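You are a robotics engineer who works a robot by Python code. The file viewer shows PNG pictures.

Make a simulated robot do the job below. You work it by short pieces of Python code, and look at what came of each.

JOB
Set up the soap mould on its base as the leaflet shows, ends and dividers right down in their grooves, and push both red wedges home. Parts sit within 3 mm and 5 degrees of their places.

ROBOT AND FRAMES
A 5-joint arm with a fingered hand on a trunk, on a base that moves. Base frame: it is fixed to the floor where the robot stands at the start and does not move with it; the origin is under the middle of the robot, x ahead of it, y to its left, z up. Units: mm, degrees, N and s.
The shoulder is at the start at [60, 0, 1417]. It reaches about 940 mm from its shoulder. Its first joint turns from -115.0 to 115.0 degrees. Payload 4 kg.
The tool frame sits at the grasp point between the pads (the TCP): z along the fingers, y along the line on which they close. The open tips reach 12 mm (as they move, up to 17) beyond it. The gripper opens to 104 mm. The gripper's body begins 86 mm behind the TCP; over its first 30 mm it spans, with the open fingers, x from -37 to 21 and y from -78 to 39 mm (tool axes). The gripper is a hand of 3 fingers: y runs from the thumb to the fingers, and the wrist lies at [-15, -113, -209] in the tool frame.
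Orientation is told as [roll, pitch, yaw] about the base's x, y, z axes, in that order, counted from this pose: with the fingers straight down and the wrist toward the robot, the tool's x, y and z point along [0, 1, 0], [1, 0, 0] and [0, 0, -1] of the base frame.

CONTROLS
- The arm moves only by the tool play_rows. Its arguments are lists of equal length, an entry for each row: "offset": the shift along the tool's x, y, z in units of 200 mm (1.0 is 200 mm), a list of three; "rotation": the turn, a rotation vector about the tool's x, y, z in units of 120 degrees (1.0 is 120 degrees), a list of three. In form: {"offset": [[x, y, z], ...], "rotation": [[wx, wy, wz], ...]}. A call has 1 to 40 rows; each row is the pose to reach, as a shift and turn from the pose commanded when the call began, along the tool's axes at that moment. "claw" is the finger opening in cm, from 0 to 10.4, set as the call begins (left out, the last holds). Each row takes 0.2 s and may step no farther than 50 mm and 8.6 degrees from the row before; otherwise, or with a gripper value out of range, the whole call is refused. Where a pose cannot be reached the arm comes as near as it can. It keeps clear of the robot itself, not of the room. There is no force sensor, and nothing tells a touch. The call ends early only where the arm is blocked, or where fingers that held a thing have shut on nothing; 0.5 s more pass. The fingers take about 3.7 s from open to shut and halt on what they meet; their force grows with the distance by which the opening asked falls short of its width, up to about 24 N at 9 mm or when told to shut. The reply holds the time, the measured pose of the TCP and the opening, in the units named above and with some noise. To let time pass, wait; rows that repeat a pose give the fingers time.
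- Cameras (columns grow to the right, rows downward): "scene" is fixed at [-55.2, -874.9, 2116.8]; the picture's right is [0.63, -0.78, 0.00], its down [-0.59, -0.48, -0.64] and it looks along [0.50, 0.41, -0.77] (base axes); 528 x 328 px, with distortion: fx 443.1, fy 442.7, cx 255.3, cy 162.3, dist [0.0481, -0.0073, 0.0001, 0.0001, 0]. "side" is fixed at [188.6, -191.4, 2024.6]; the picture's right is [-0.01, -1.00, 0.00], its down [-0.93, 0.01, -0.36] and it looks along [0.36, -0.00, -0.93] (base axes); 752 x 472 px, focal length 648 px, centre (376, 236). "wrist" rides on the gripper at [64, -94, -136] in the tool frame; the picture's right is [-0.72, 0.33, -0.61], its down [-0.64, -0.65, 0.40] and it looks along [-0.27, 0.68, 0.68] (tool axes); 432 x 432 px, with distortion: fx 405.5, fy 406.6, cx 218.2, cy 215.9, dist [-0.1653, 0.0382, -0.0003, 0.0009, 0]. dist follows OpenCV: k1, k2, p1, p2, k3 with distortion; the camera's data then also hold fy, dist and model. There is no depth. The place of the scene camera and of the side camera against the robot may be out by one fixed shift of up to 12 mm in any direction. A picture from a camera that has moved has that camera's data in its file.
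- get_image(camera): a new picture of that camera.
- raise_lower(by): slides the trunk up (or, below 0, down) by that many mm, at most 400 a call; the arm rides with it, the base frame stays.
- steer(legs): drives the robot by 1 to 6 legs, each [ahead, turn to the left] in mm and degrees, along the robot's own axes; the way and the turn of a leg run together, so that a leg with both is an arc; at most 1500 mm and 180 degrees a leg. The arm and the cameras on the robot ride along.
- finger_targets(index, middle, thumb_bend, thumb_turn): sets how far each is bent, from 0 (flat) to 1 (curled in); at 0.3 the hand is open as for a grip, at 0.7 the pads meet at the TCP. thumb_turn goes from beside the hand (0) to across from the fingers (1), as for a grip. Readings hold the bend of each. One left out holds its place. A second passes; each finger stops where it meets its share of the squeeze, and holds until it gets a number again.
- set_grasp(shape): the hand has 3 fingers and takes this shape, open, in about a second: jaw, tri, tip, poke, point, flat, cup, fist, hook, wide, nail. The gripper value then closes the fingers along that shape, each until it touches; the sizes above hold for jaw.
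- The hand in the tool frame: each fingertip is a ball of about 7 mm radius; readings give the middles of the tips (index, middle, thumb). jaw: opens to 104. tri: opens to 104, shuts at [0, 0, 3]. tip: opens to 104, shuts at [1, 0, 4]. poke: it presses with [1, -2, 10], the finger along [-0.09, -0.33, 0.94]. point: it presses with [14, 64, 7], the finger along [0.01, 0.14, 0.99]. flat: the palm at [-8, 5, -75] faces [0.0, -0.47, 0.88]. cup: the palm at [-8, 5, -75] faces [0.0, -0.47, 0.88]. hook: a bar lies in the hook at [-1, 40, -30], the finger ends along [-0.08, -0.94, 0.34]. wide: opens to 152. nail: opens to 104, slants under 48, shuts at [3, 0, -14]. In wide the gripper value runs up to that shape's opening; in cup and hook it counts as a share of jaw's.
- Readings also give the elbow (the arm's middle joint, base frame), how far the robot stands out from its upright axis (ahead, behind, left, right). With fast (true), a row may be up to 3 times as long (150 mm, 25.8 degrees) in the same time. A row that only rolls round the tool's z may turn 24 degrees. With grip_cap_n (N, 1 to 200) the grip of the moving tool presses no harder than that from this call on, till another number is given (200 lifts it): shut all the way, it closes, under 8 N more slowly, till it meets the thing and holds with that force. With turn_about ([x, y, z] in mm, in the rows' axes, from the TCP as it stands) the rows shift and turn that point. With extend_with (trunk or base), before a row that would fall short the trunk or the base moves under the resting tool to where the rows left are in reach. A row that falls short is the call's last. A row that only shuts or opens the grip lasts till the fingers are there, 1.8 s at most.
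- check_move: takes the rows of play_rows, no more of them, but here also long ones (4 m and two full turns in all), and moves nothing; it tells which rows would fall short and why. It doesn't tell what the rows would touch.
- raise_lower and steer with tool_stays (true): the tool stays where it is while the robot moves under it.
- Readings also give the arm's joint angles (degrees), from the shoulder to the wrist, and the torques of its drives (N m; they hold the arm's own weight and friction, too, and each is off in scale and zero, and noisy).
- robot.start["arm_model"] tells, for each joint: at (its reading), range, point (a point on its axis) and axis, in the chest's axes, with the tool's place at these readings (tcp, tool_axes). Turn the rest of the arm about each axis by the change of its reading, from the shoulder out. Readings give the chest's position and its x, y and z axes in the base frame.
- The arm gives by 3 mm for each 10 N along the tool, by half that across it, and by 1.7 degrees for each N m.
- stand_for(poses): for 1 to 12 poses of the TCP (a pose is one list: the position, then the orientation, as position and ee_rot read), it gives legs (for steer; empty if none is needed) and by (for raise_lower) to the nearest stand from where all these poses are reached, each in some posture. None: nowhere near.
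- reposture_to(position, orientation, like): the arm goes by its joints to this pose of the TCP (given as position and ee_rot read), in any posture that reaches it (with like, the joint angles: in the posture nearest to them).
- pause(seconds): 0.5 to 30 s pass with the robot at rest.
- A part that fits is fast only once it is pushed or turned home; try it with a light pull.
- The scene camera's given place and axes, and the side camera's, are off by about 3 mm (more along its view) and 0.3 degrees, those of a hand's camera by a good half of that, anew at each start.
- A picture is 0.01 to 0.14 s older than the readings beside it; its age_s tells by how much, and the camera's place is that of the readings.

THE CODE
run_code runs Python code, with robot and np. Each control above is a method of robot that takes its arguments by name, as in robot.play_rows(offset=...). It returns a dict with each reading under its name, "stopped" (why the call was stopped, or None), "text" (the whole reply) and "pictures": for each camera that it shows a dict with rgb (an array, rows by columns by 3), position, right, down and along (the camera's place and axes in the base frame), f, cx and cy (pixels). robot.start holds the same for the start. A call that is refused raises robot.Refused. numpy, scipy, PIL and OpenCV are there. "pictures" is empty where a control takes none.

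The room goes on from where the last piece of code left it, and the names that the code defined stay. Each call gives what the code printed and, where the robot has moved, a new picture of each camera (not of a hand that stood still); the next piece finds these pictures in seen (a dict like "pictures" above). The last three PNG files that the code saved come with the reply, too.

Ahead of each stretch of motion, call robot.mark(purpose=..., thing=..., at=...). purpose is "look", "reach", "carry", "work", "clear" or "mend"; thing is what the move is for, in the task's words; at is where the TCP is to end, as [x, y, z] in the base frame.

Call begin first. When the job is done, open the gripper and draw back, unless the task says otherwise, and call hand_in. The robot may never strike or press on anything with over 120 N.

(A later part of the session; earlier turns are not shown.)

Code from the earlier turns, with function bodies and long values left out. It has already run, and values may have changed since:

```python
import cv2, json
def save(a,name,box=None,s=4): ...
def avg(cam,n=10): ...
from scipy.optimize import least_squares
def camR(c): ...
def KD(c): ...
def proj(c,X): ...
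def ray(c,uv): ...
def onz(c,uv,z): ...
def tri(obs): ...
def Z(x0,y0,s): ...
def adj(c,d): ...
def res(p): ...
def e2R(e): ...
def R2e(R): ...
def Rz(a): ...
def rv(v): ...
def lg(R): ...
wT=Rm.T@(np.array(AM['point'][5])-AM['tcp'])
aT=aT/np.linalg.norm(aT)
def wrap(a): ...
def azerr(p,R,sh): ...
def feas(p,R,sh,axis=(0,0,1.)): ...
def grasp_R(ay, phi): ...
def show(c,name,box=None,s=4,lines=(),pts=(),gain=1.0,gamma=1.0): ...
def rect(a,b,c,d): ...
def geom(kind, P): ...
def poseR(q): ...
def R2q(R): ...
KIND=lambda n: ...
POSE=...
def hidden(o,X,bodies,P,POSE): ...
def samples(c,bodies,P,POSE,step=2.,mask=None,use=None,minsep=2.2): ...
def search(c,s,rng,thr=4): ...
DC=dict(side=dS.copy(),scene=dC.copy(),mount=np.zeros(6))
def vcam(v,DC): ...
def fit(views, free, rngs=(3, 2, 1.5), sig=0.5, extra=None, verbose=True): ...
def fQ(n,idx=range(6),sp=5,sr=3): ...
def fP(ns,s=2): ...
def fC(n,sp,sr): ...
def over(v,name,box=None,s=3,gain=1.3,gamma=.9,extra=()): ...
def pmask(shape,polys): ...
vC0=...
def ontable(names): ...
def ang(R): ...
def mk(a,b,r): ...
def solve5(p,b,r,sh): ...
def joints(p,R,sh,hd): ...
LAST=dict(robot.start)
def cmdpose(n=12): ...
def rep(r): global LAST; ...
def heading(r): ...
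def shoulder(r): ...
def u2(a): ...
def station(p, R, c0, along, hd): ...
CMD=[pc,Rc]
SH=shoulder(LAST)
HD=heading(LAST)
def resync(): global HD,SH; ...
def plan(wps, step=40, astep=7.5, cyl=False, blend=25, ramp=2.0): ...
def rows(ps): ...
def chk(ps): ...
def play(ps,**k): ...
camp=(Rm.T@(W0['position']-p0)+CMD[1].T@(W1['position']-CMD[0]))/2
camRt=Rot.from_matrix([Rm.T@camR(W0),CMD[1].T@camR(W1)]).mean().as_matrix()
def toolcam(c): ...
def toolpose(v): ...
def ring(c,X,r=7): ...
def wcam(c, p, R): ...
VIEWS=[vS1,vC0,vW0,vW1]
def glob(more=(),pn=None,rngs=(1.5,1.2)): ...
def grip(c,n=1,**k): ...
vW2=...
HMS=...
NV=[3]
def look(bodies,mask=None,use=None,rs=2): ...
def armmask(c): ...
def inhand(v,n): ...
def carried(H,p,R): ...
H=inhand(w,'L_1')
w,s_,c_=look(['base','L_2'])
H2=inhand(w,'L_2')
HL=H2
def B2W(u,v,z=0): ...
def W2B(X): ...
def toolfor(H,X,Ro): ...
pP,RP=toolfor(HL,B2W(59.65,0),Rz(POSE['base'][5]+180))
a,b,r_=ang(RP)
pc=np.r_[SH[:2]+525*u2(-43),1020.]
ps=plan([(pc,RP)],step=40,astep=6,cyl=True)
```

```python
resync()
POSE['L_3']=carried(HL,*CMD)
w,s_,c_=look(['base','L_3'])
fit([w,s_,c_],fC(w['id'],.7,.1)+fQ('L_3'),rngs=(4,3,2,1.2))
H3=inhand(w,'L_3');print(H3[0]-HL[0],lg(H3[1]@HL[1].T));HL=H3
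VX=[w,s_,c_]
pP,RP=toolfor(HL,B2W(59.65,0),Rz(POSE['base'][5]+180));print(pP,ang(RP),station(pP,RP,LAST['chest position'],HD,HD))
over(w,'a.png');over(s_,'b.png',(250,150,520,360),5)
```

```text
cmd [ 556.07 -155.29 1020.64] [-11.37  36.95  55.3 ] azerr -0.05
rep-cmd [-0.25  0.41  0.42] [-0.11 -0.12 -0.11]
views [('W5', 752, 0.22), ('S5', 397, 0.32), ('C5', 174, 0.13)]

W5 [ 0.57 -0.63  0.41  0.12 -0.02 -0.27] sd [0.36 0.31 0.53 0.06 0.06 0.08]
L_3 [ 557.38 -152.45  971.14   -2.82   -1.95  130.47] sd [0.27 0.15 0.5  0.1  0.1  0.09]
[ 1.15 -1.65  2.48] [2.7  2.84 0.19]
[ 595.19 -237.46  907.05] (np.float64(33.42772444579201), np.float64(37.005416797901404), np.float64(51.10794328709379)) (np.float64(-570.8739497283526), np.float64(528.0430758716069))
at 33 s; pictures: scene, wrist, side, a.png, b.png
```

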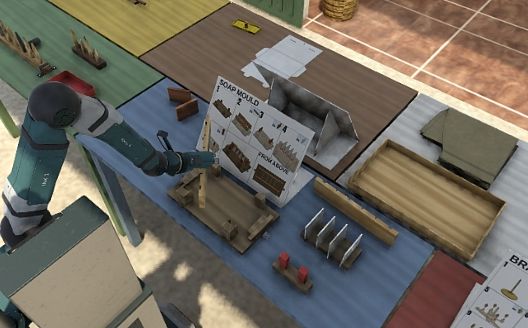

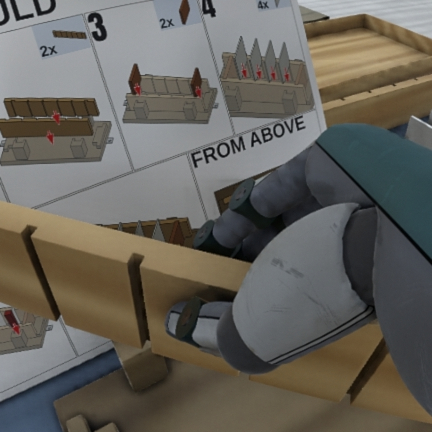

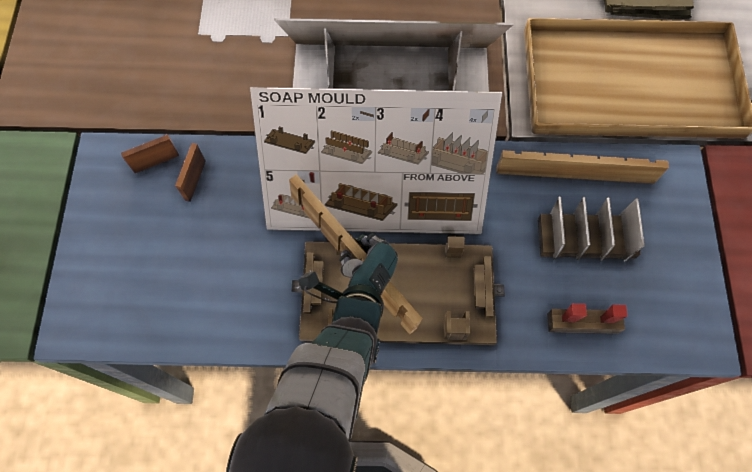

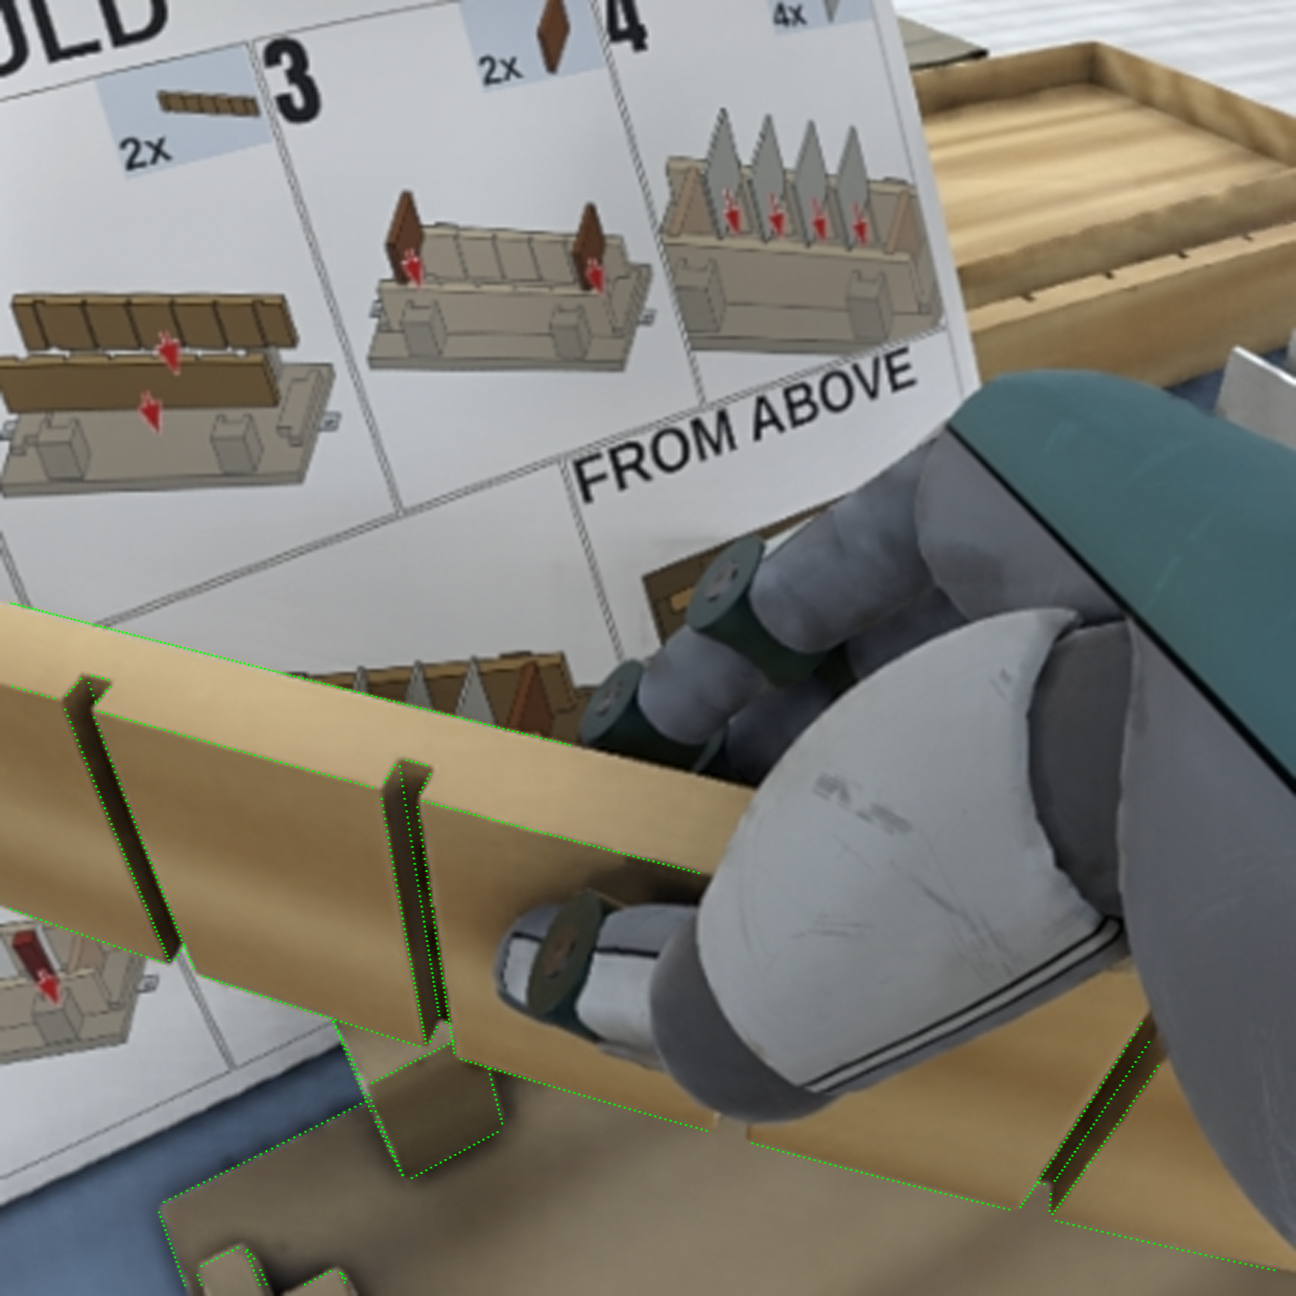

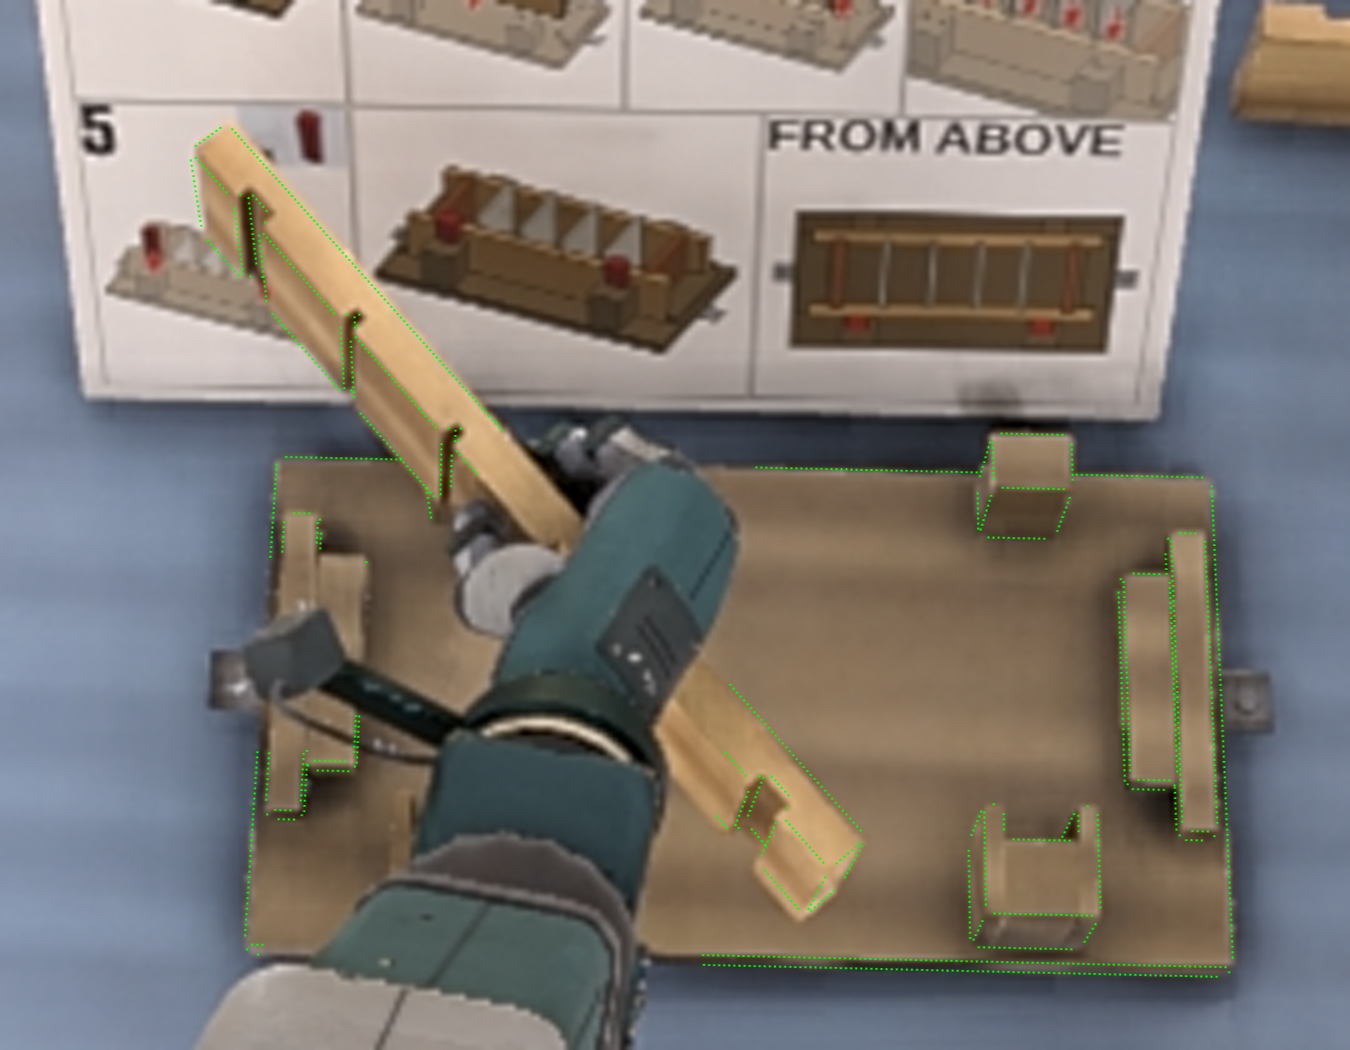

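```python
q0=POSE['L_3'].copy()
for cam,v0 in (('wrist',w),('side',s_),('scene',c_)):
    for i in range(4):
        p=robot.get_image(camera=cam)['pictures'][cam];v=dict(v0);v['c']=dict(v0['c']);v['c']['rgb']=p['rgb'];POSE['L_3']=q0.copy()
        if cam=='wrist': fit([v],fC(w['id'],.7,.1)+fQ('L_3'),verbose=False)
        else: fit([v],fQ('L_3'),verbose=False)
        print(cam,p['age_s'],POSE['L_3'],p['position'],DC[w['id']] if cam=='wrist' else '')
POSE['L_3']=q0
```

```text
wrist 0.035 [ 557.48 -152.34  971.42   -2.96   -1.73  131.  ] [ 464.8 -104.9 1166.1] [ 0.32 -0.35  0.38 -0.03 -0.06 -0.01]
wrist 0.035 [ 557.47 -152.36  971.43   -2.95   -1.73  130.99] [ 464.8 -104.9 1166.1] [ 0.3  -0.37  0.39 -0.04 -0.06 -0.01]
wrist 0.035 [ 557.46 -152.35  971.43   -2.95   -1.74  131.  ] [ 464.8 -104.9 1166.1] [ 0.3  -0.37  0.39 -0.03 -0.06 -0.01]
wrist 0.035 [ 557.47 -152.33  971.43   -2.96   -1.72  131.  ] [ 464.8 -104.9 1166.1] [ 0.31 -0.35  0.39 -0.03 -0.06 -0.01]
side 0.086 [ 556.46 -151.9   971.33   -2.77   -2.83  129.68] [ 188.6 -191.4 2024.6] 
side 0.086 [ 556.57 -151.86  971.14   -2.79   -2.84  129.69] [ 188.6 -191.4 2024.6] 
side 0.086 [ 556.58 -151.85  971.06   -2.8    -2.85  129.7 ] [ 188.6 -191.4 2024.6] 
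side 0.086 [ 556.6  -151.86  971.05   -2.81   -2.84  129.7 ] [ 188.6 -191.4 2024.6] 
scene 0.094 [ 555.69 -150.76  971.87   -2.89   -2.77  130.23] [ -55.2 -874.9 2116.8] 
scene 0.094 [ 555.63 -150.71  971.84   -2.88   -2.81  130.24] [ -55.2 -874.9 2116.8] 
scene 0.094 [ 555.91 -151.02  971.86   -2.9    -2.81  130.08] [ -55.2 -874.9 2116.8] 
scene 0.094 [ 555.93 -151.02  971.83   -2.88   -2.78  130.08] [ -55.2 -874.9 2116.8]
at 33 s; pictures: none, as the robot has not moved
```

```python
def meas(name,H,others,sp=.7,rngs=(5,4,3,2,1.2),joint=True):
    n=f'{name}_{NV[0]}';POSE[n]=carried(H,*CMD)
    w,s,c=look(others+[n])
    fit([w],fC(w['id'],sp,.1)+fQ(n),rngs=rngs,verbose=False);qw=POSE[n].copy()
    fit([s,c],fQ(n),rngs=(2,1.5,1.2),verbose=False);print('fixed cams - wrist',POSE[n]-qw,'ages',[v['c']['age_s'] for v in (w,s,c)]);POSE[n]=qw.copy()
    fit([w,s,c] if joint else [w],fC(w['id'],sp,.1)+fQ(n),rngs=(1.5,1.2))
    H2=inhand(w,n);p,R=toolpose(w)
    print('in-hand change',H2[0]-H[0],lg(H2[1]@H[1].T),'| tool-cmd',p-CMD[0],lg(R@CMD[1].T))
    print('in base frame',W2B(POSE[n][:3]),POSE[n][3:5],'yaw %.2f'%wrap(POSE[n][5]-POSE['base'][5]))
    return H2,n,(w,s,c)
r=rep(robot.pause(seconds=1.5))
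HL,n,V=meas('L',HL,['base'])
print(lg(HL[1]@H2[1].T))
```

```text
t 34.6 stop None pos [557.2, -155.7, 1020.5] rot [41.2, 0.0, -52.4] grip 9.9 base [31.6, -147.2, 88.9] chest [32.5, -147.3, 1190.3] hd 88.84
  j [100.2, 24.3, 0.0, 133.7, 0.0, -31.0, 55.3] tq [-0.84, -14.65, 0.05, -5.44, -0.07, -1.11, 0.1] tips [[7.7, 10.7, 3.8], [-12.3, 11.7, 4.0], [0.8, -12.6, 1.8]]
rep-cmd [ 1.25 -0.69 -0.18] [-0.01 -0.15 -0.07]
fixed cams - wrist [-1.01 -0.31  0.9  -0.16  0.02  0.03] ages [0.041, 0.059, 0.068]
views [('W6', 759, 0.17), ('S6', 400, 0.16), ('C6', 172, 0.12)]

W6 [-0.52 -0.55  0.09 -0.04 -0.09 -0.03] sd [0.33 0.27 0.51 0.06 0.06 0.06]
L_6 [ 557.   -153.76  970.83   -2.08   -1.23  131.08] sd [0.25 0.13 0.49 0.09 0.09 0.06]
in-hand change [-0.64  0.38 -0.69] [-0.23 -0.69 -0.69] | tool-cmd [ 0.46 -1.12  0.3 ] [-0.05 -0.16 -0.06]
in base frame [ 19.09  81.79 114.11] [-2.08 -1.23] yaw 133.02
[ 2.49  2.14 -0.49]
at 35 s; pictures: scene, wrist, side
```

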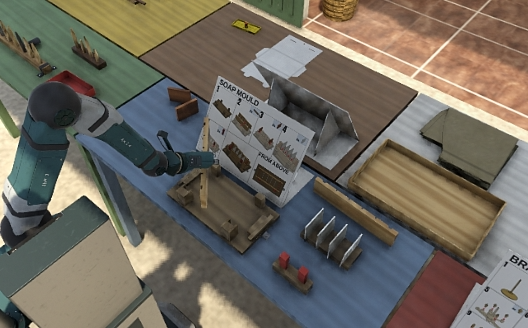

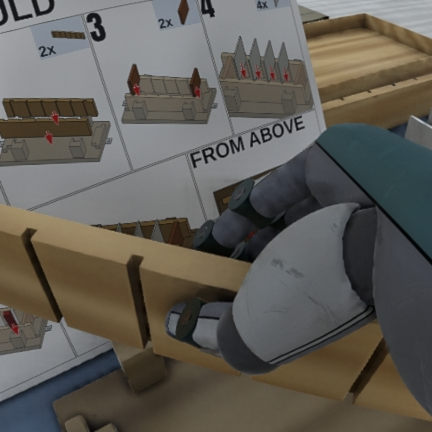

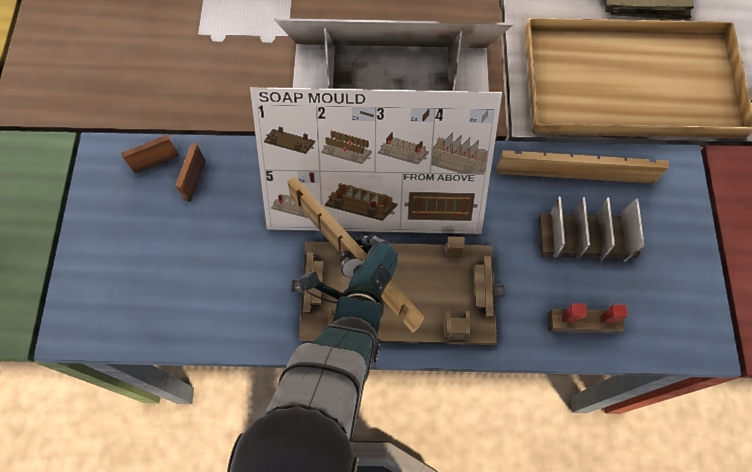

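```python
r=rep(robot.pause(seconds=.6));print(r['bend'])
HL,n,V=meas('L',HL,['base'])
print(lg(HL[1]@H2[1].T))
pP,RP=toolfor(HL,B2W(59.65,0),Rz(POSE['base'][5]+180));print(pP,ang(RP),station(pP,RP,LAST['chest position'],HD,HD))
```

```text
t 35.2 stop None pos [557.2, -155.7, 1020.5] rot [41.2, 0.0, -52.4] grip 9.9 base [31.6, -147.2, 88.9] chest [32.5, -147.3, 1190.3] hd 88.84
  j [100.2, 24.3, 0.0, 133.7, 0.0, -31.0, 55.3] tq [-0.27, -14.7, -0.23, -5.0, -0.12, -1.17, 0.12] tips [[7.7, 10.7, 3.8], [-12.3, 11.7, 4.0], [0.8, -12.6, 1.8]]
[0.68, 0.66, 0.64, 1.0]
rep-cmd [ 1.25 -0.69 -0.28] [-0.01 -0.15 -0.07]
fixed cams - wrist [-0.98 -0.26  0.87 -0.15  0.03  0.04] ages [0.044, 0.062, 0.07]
views [('W7', 759, 0.17), ('S7', 400, 0.16), ('C7', 173, 0.13)]

W7 [-0.62 -0.59  0.22 -0.06 -0.09 -0.02] sd [0.33 0.27 0.51 0.06 0.06 0.06]
L_7 [ 556.92 -153.84  970.93   -2.07   -1.21  131.09] sd [0.24 0.13 0.49 0.09 0.09 0.06]
in-hand change [-0.  0. -0.] [-0. -0. -0.] | tool-cmd [ 0.38 -1.19  0.4 ] [-0.06 -0.17 -0.06]
in base frame [ 19.02  81.7  114.21] [-2.07 -1.21] yaw 133.02
[ 2.49  2.13 -0.5 ]
[ 595.37 -237.17  906.89] (np.float64(33.75399614202885), np.float64(37.04206125922179), np.float64(52.27386816496263)) (np.float64(-577.770134719214), np.float64(532.3161137095301))
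at 35 s; pictures: scene, wrist, side
```

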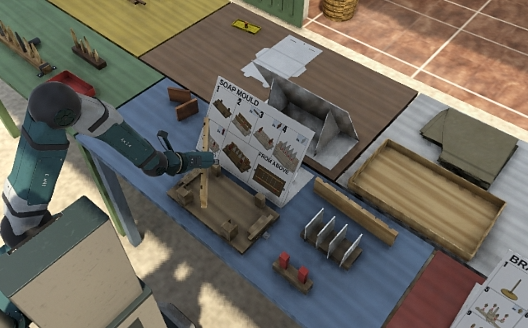

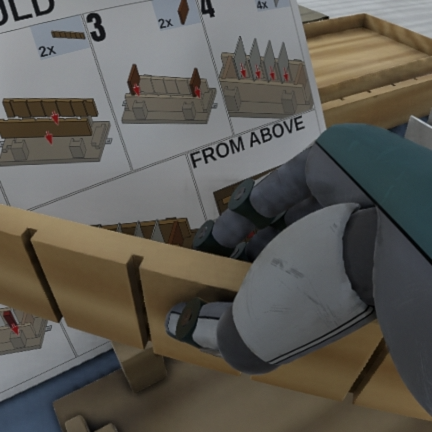

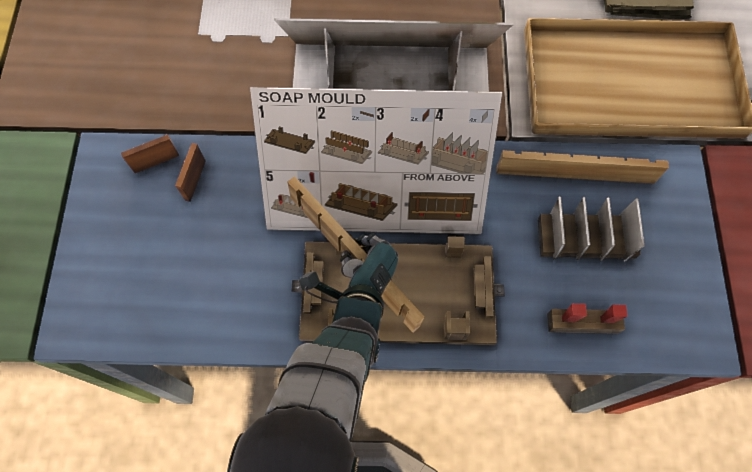

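```python
VIEWS+=list(V);MORE=fQ(n);glob(MORE);HL=inhand(V[0],n)
pP,RP=toolfor(HL,B2W(59.65,0),Rz(POSE['base'][5]+180));t,d=station(pP,RP,LAST['chest position'],HD,HD)
r=rep(robot.steer(legs=[[t/.986,0]]));resync()
pc,_=toolfor(HL,B2W(50,0,72),Rz(POSE['base'][5]+180))
ps=plan([(pc,RP)],step=30,astep=3,cyl=True,ramp=4)
for p,R in ps[::2]:
    q=carried(HL,p,R);print(q[:3]+poseR(q)@[0,160,0],q[:3]+poseR(q)@[0,-160,0])
chk(ps)
```

```text
views [('S1', 984, 0.14), ('C0', 435, 0.1), ('W0', 622, 0.17), ('W1', 718, 0.11), ('W2', 814, 0.12), ('W7', 753, 0.13), ('S7', 402, 0.14), ('C7', 178, 0.12)]
bu=94.76(0.27) bv=179.56(0.32) bt=17.23(0.33) pu0=68.24(0.27) pu1=89.82(0.30) pv=104.12(0.20) pw=14.65(0.15) ph=54.78(0.22) ru0=-48.16(0.92) ru1=67.83(0.33) rv0=161.24(0.43) rv1=173.66(0.32) rh=13.28(0.17) su0=-28.62(1.01) su1=50.85(0.32) sv0=142.80(0.38) ku0=-89.36(0.33) ku1=-50.44(0.41) ku2=-62.82(0.39) kw0=13.06(0.29) kw1=19.96(0.16) kh=54.59(0.29) sT=15.83(0.08) sL=319.59(0.66) sH=69.35(0.21) gd=6.02(0.06) gE=129.89(0.28) gEw=13.12(0.28) gP=51.94(0.12) gw=5.40(0.05) eL=94.83(0.51) eT=11.43(0.31) eH=69.16(0.32)
side [ 4.67  5.36 -0.34 -0.2   0.01 -0.04] sd [1.96 1.54 2.12 0.07 0.09 0.08]
scene [-1.25  0.67 -1.65 -0.1   0.41  0.13] sd [2.93 2.28 3.24 0.08 0.12 0.09]
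mount [ 0.98  0.08 -0.84 -0.04 -0.05  0.05] sd [0.43 0.4  1.02 0.05 0.08 0.06]
L_7 [ 556.78 -153.47  970.99   -2.02   -1.25  131.12] sd [0.6  0.46 0.83 0.1  0.11 0.1 ]
W0 [ 0.07  0.06 -0.04  0.06  0.01 -0.01] sd [0.43 0.43 0.4  0.05 0.06 0.05]
W1 [-0.02 -0.21  0.14  0.    0.03  0.  ] sd [0.35 0.32 0.33 0.05 0.06 0.05]
W2 [ 0.16  0.43 -0.22  0.01  0.02  0.03] sd [0.35 0.32 0.33 0.05 0.06 0.05]
W7 [-0.2  -0.32  0.1  -0.02 -0.03 -0.01] sd [0.4  0.4  0.43 0.06 0.06 0.06]
base [ 534.77 -234.44  857.42    0.      0.     -1.84] sd [0.66 0.51 0.72 0.08]
L_0 [670.29  88.5  840.18   0.     0.    89.63] sd [0.57 0.58 0.71 0.08]
R_0 [ 781.36 -600.6   840.19    0.      0.     -4.51] sd [1.04 1.06 0.72 0.13]
A_0 [817.23 253.56 840.19   0.     0.   -65.18] sd [0.85 0.9  0.72 0.65]
B_0 [775.82 169.78 840.19   0.     0.   -13.8 ] sd [0.82 0.76 0.72 0.27]
t 38.6 stop None pos [544.9, -737.1, 1022.1] rot [41.0, 0.0, -52.3] grip 9.1 base [23.2, -729.8, 89.0] chest [22.6, -731.1, 1189.5] hd 89.00
  j [100.2, 24.3, 0.0, 133.7, 0.0, -31.0, 55.3] tq [0.39, -14.23, -0.4, -4.83, -0.05, -1.2, 0.05] tips [[7.5, 10.4, 4.2], [-11.9, 10.8, 4.2], [1.6, -13.7, 2.7]]
cmd [ 545.33 -737.4  1020.8 ] [-11.22  36.96  55.29] azerr -0.18
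[ 428.76 -836.56  965.13] [ 667.41 -623.65  975.92]
[ 447.61 -818.48  962.94] [ 675.16 -593.72  973.08]
[ 479.43 -782.33  959.  ] [ 685.51 -537.69  967.96]
[ 510.66 -737.5   954.67] [ 691.2  -473.41  962.33]
[ 536.54 -689.35  950.47] [ 690.63 -408.96  956.87]
[ 556.94 -638.7   946.4 ] [ 684.03 -345.06  951.57]
[ 571.88 -586.17  942.45] [ 671.67 -282.15  946.42]
[ 581.38 -532.37  938.61] [ 653.84 -220.69  941.41]
[ 585.55 -477.92  934.86] [ 630.86 -161.15  936.53]
[ 584.85 -428.75  931.57] [ 606.03 -109.45  932.23]
[ 582.68 -401.5   929.78] [590.62 -81.59 929.89]
22 rows; joints min [ 54.25  24.58  93.24 -30.91  52.33 343.98] max [ 99.78  48.73 133.3  -14.92  55.26 531.09]
every row is in reach
at 39 s; pictures: scene, wrist, side
```

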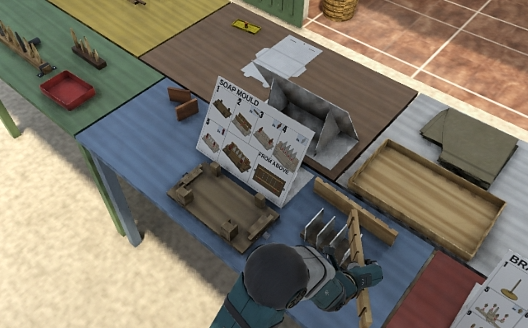

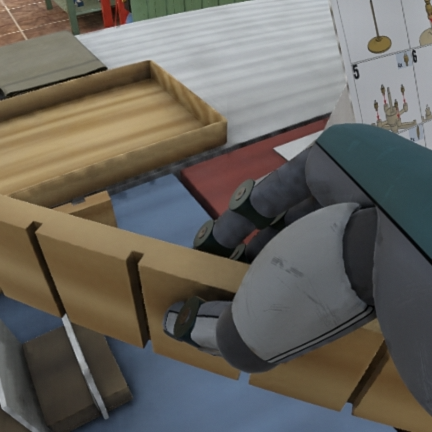

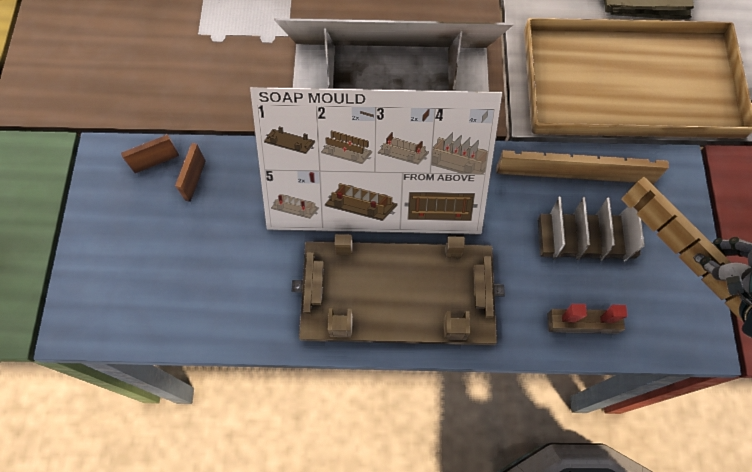

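```python
HL,n,V=meas('L',HL,['base'],joint=False)
print(lg(HL[1]@H2[1].T), 'tips in board frame',[(np.array(t)-HL[0])@HL[1] for t in LAST['fingertips']],'tcp',-HL[0]@HL[1],-H2[0]@H2[1])
pP,RP=toolfor(HL,B2W(59.65,0),Rz(POSE['base'][5]+180));print(pP,ang(RP),station(pP,RP,LAST['chest position'],HD,HD))
over(V[0],'a.png')
```

```text
rep-cmd [-0.78  0.65  0.85] [ 0.   -0.04 -0.09]
fixed cams - wrist [ 0.73 -0.09 -0.51 -0.06  0.2   0.1 ] ages [0.03, 0.048, 0.056]
views [('W8', 698, 0.13)]

W8 [ 0. -0. -0. -0. -0. -0.] sd [0.69 0.69 0.69 0.1  0.1  0.1 ]
L_8 [ 544.03 -733.64  971.74   -1.21   -2.51  127.71] sd [0.78 0.79 0.72 0.13 0.12 0.11]
in-hand change [ 0.02 -1.24 -0.33] [-1.45 -0.81  3.43] | tool-cmd [-0.38  0.26  0.45] [ 0.   -0.02 -0.04]
in base frame [  25.26 -498.65  114.32] [-1.21 -2.51] yaw 129.55
[0.97 1.36 2.88] tips in board frame [array([-11.47,  -8.09,  51.69]), array([-12.44,   6.79,  39.28]), array([12.48, -2.59, 47.96])] tcp [-1.16  0.36 49.63] [-0.73  0.54 49.09]
[ 595.54 -236.76  907.05] (np.float64(37.34644050237856), np.float64(35.797110110722116), np.float64(52.145182985941894)) (np.float64(-49.38037678846605), np.float64(563.5458411835779))
at 39 s; pictures: a.png
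```

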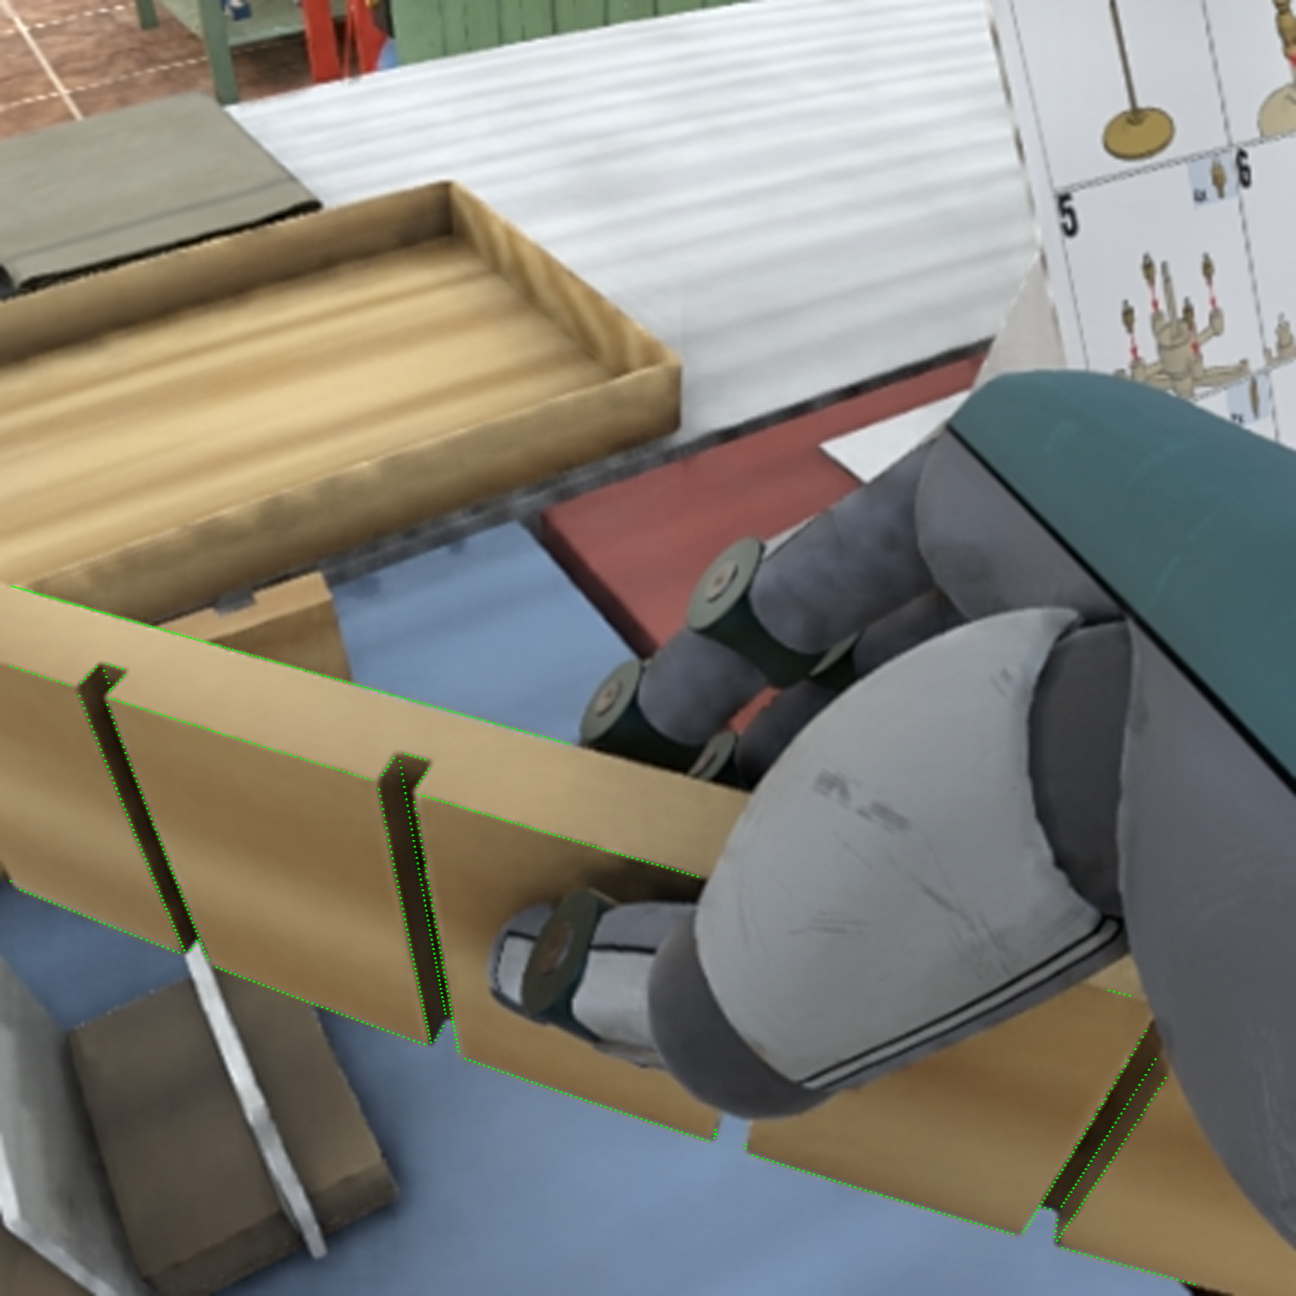

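```python
pc,_=toolfor(HL,B2W(45,0,68),Rz(POSE['base'][5]+180))
v=pc-SH;mid=np.r_[SH[:2]+(np.hypot(*v[:2])-70)*u2(24),1012]
ps=plan([(mid,RP),(pc,RP)],step=30,astep=3,cyl=True,ramp=5,blend=100)
if chk(ps):
    play(ps)
    HL,n,V=meas('L',HL,['base'])
    pP,RP=toolfor(HL,B2W(59.55,0),Rz(POSE['base'][5]+180));print(pP,ang(RP),station(pP,RP,LAST['chest position'],HD,HD))
    over(V[0],'a.png');over(V[1],'b.png',(250,150,520,360),5)
```

```text
23 rows; joints min [ 54.04  24.46  94.73 -30.94  52.15 343.27] max [ 99.88  48.92 133.43 -17.86  55.25 525.15]
every row is in reach
t 43.7 stop None pos [581.5, -237.4, 976.0] rot [39.9, -2.8, -4.2] grip 8.6 base [23.2, -729.7, 89.0] chest [22.6, -731.5, 1189.5] hd 88.99
  j [54.1, 49.0, 0.0, 94.6, 0.0, -18.0, 52.0] tq [-0.59, -21.02, -0.14, -6.7, -0.15, -1.25, 0.13] tips [[6.7, 11.2, 3.4], [-11.0, 12.0, 4.1], [0.0, -13.7, 2.5]]
  err [ 0.61 -1.11  0.95] [ 0.01 -0.19 -0.01]
rep-cmd [-0.4   1.77  0.89] [ 0.12 -0.33  0.04]
fixed cams - wrist [ 0.55 -0.5  -1.19 -0.15 -0.14  0.24] ages [0.036, 0.054, 0.062]
views [('W9', 750, 0.15), ('S9', 344, 0.19), ('C9', 133, 0.14)]

W9 [ 0.11 -1.14  0.16 -0.01 -0.01 -0.03] sd [0.3  0.31 0.38 0.07 0.07 0.06]
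L_9 [ 580.68 -236.11  925.7    -0.38    0.44  178.59] sd [0.2  0.16 0.36 0.1  0.1  0.07]
in-hand change [-0.54  0.38  0.45] [ 1.61  0.46 -2.32] | tool-cmd [ 0.36 -0.16  0.95] [ 0.05 -0.18 -0.01]
in base frame [45.94 -0.2  68.28] [-0.38  0.44] yaw -179.57
[ 595.25 -236.37  907.72] (np.float64(34.43303897291129), np.float64(36.1993383058979), np.float64(52.007657104388855)) (np.float64(-1.7016107746723619), np.float64(534.3387841151474))
at 44 s; pictures: scene, wrist, side, a.png, b.png
```

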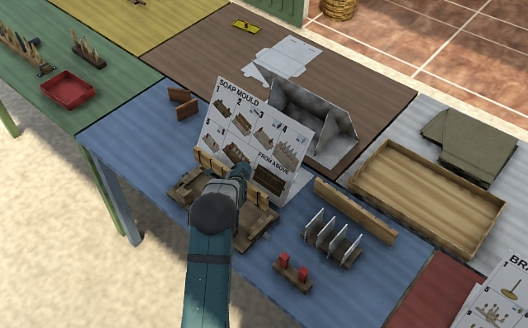

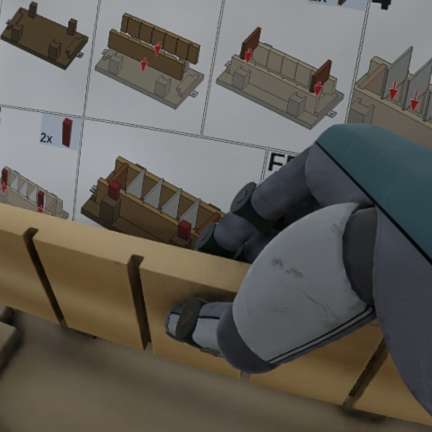

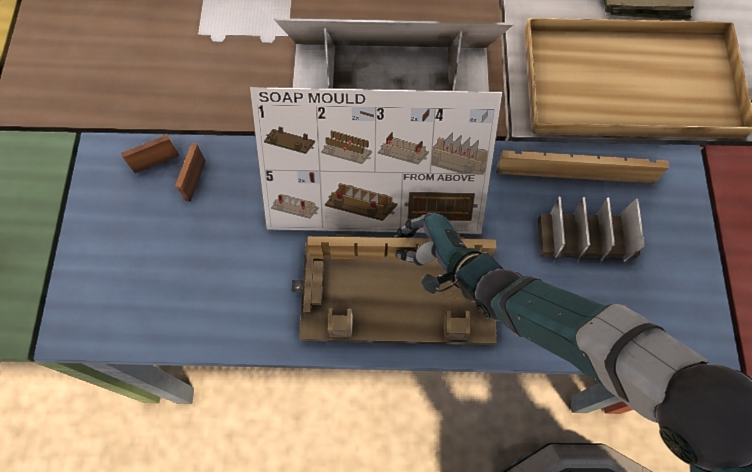

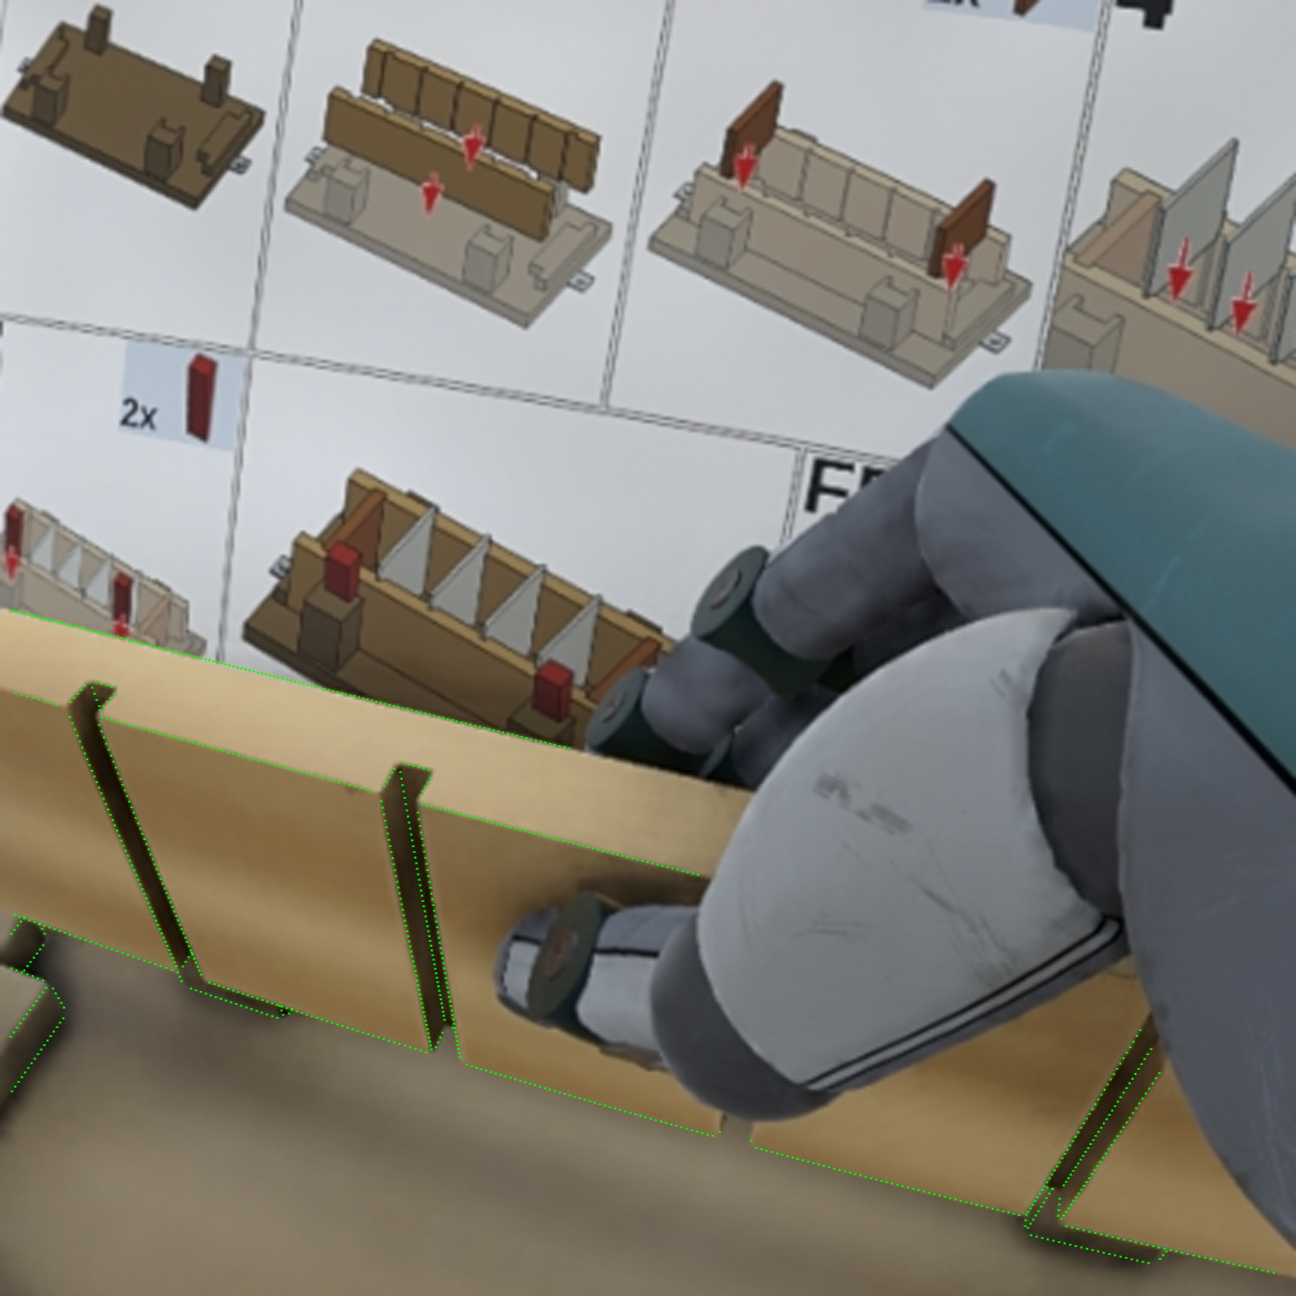

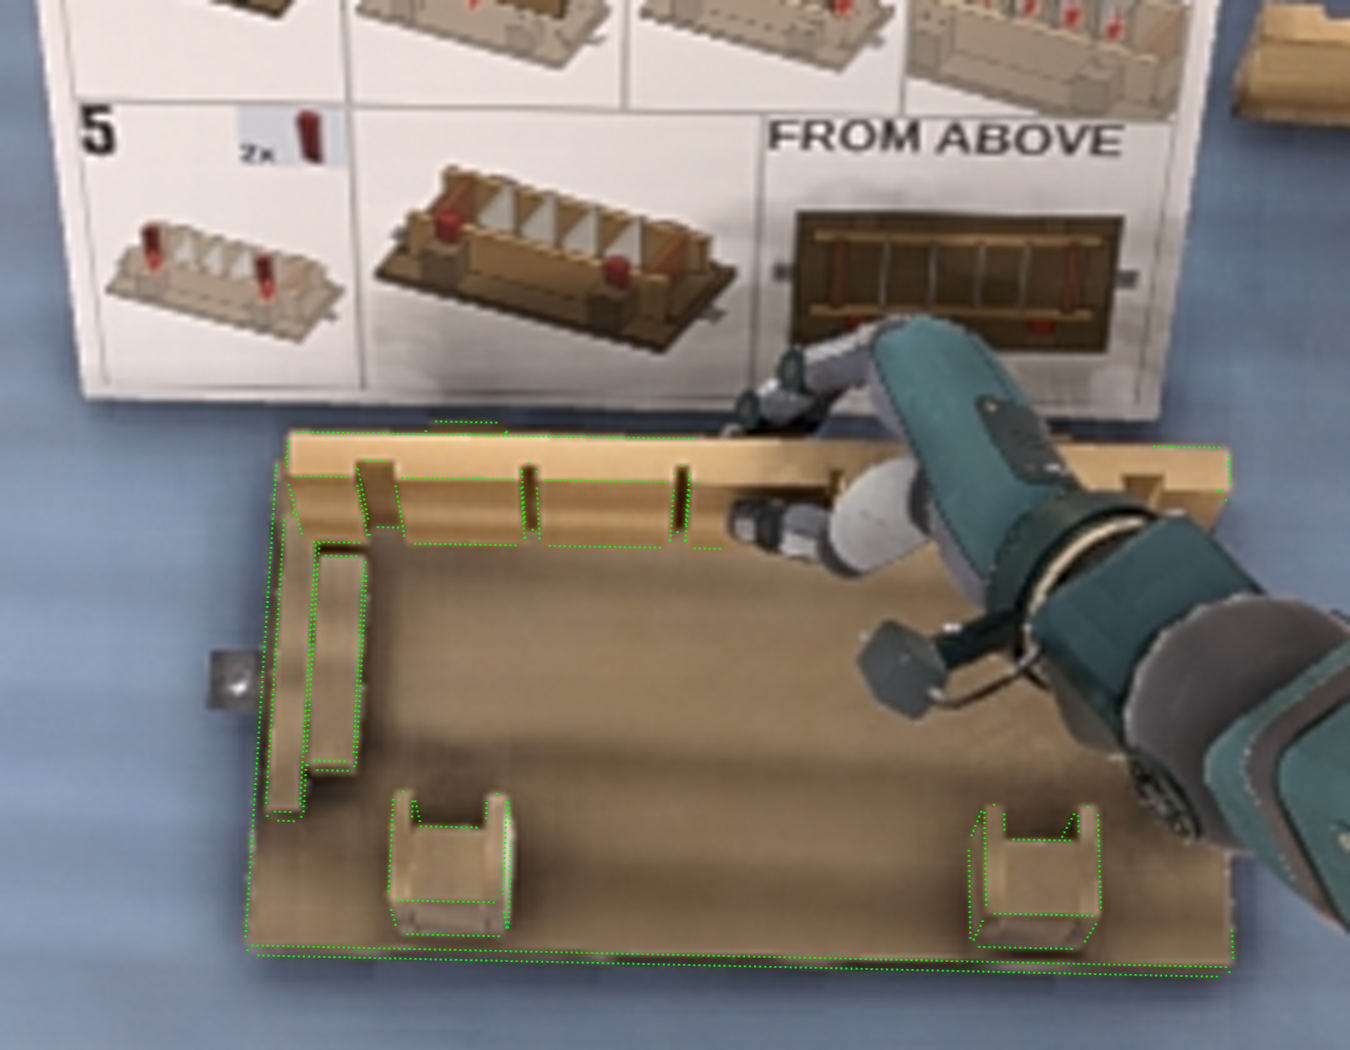

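```python
def place(H,X,Ro,axis=(0,0,1.),off=np.zeros(3),quiet=False):
    axis=np.array(axis,float)
    f=lambda t:toolfor(H,X-off,rv(axis*t)@Ro)
    t=least_squares(lambda t:[azerr(*f(t[0]),SH)],[0.],xtol=1e-12).x[0]
    if not quiet: print('residual turn %.2f'%t)
    return f(t)
VIEWS+=list(V);MORE+=fQ(n)
Ro=Rz(POSE['base'][5]+180)
ps=plan([place(HL,B2W(52,0,30),Ro),place(HL,B2W(60.3,0,21),Ro)],step=12,ramp=3,blend=8)
if chk(ps):
    play(ps)
    HL,n,V=meas('L',HL,['base'])
    over(V[0],'a.png');over(V[1],'b.png',(280,200,520,360),6)
```

```text
residual turn 0.22
residual turn -0.17
8 rows; joints min [ 54.06  49.27  89.49 -19.58  52.01 525.89] max [ 54.74  56.15  94.55 -17.99  52.14 545.62]
every row is in reach
t 45.7 stop None pos [596.4, -235.2, 930.0] rot [39.4, -2.4, -4.6] grip 9.0 base [23.2, -729.7, 89.0] chest [22.7, -731.5, 1189.5] hd 88.99
  j [54.7, 56.3, 0.0, 89.1, 0.0, -19.2, 51.9] tq [-0.11, -23.14, -0.02, -6.66, -0.06, -1.26, 0.12] tips [[6.7, 11.2, 3.4], [-9.7, 10.5, 3.8], [0.0, -13.7, 2.5]]
  err [0.4  1.19 1.28] [-0.13 -0.02  0.18]
rep-cmd [-0.84  0.87  0.16] [ 0.08 -0.05  0.08]
fixed cams - wrist [ 0.12  0.05  0.6  -0.27 -0.    0.34] ages [0.029, 0.047, 0.055]
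views [('W10', 706, 0.12), ('S10', 340, 0.2), ('C10', 119, 0.14)]

W10 [ 0.12 -0.16  0.19 -0.02 -0.01  0.07] sd [0.36 0.33 0.58 0.09 0.09 0.07]
L_10 [ 594.71 -236.39  879.06    0.77    0.1   178.14] sd [0.28 0.21 0.58 0.12 0.11 0.08]
in-hand change [-0.23 -0.03 -0.58] [-0.04 -0.79 -0.13] | tool-cmd [-0.27  0.52  0.34] [ 0.02 -0.03  0.11]
in base frame [59.97 -0.02 21.64] [0.77 0.1 ] yaw 179.98
at 46 s; pictures: scene, wrist, side, a.png, b.png
```

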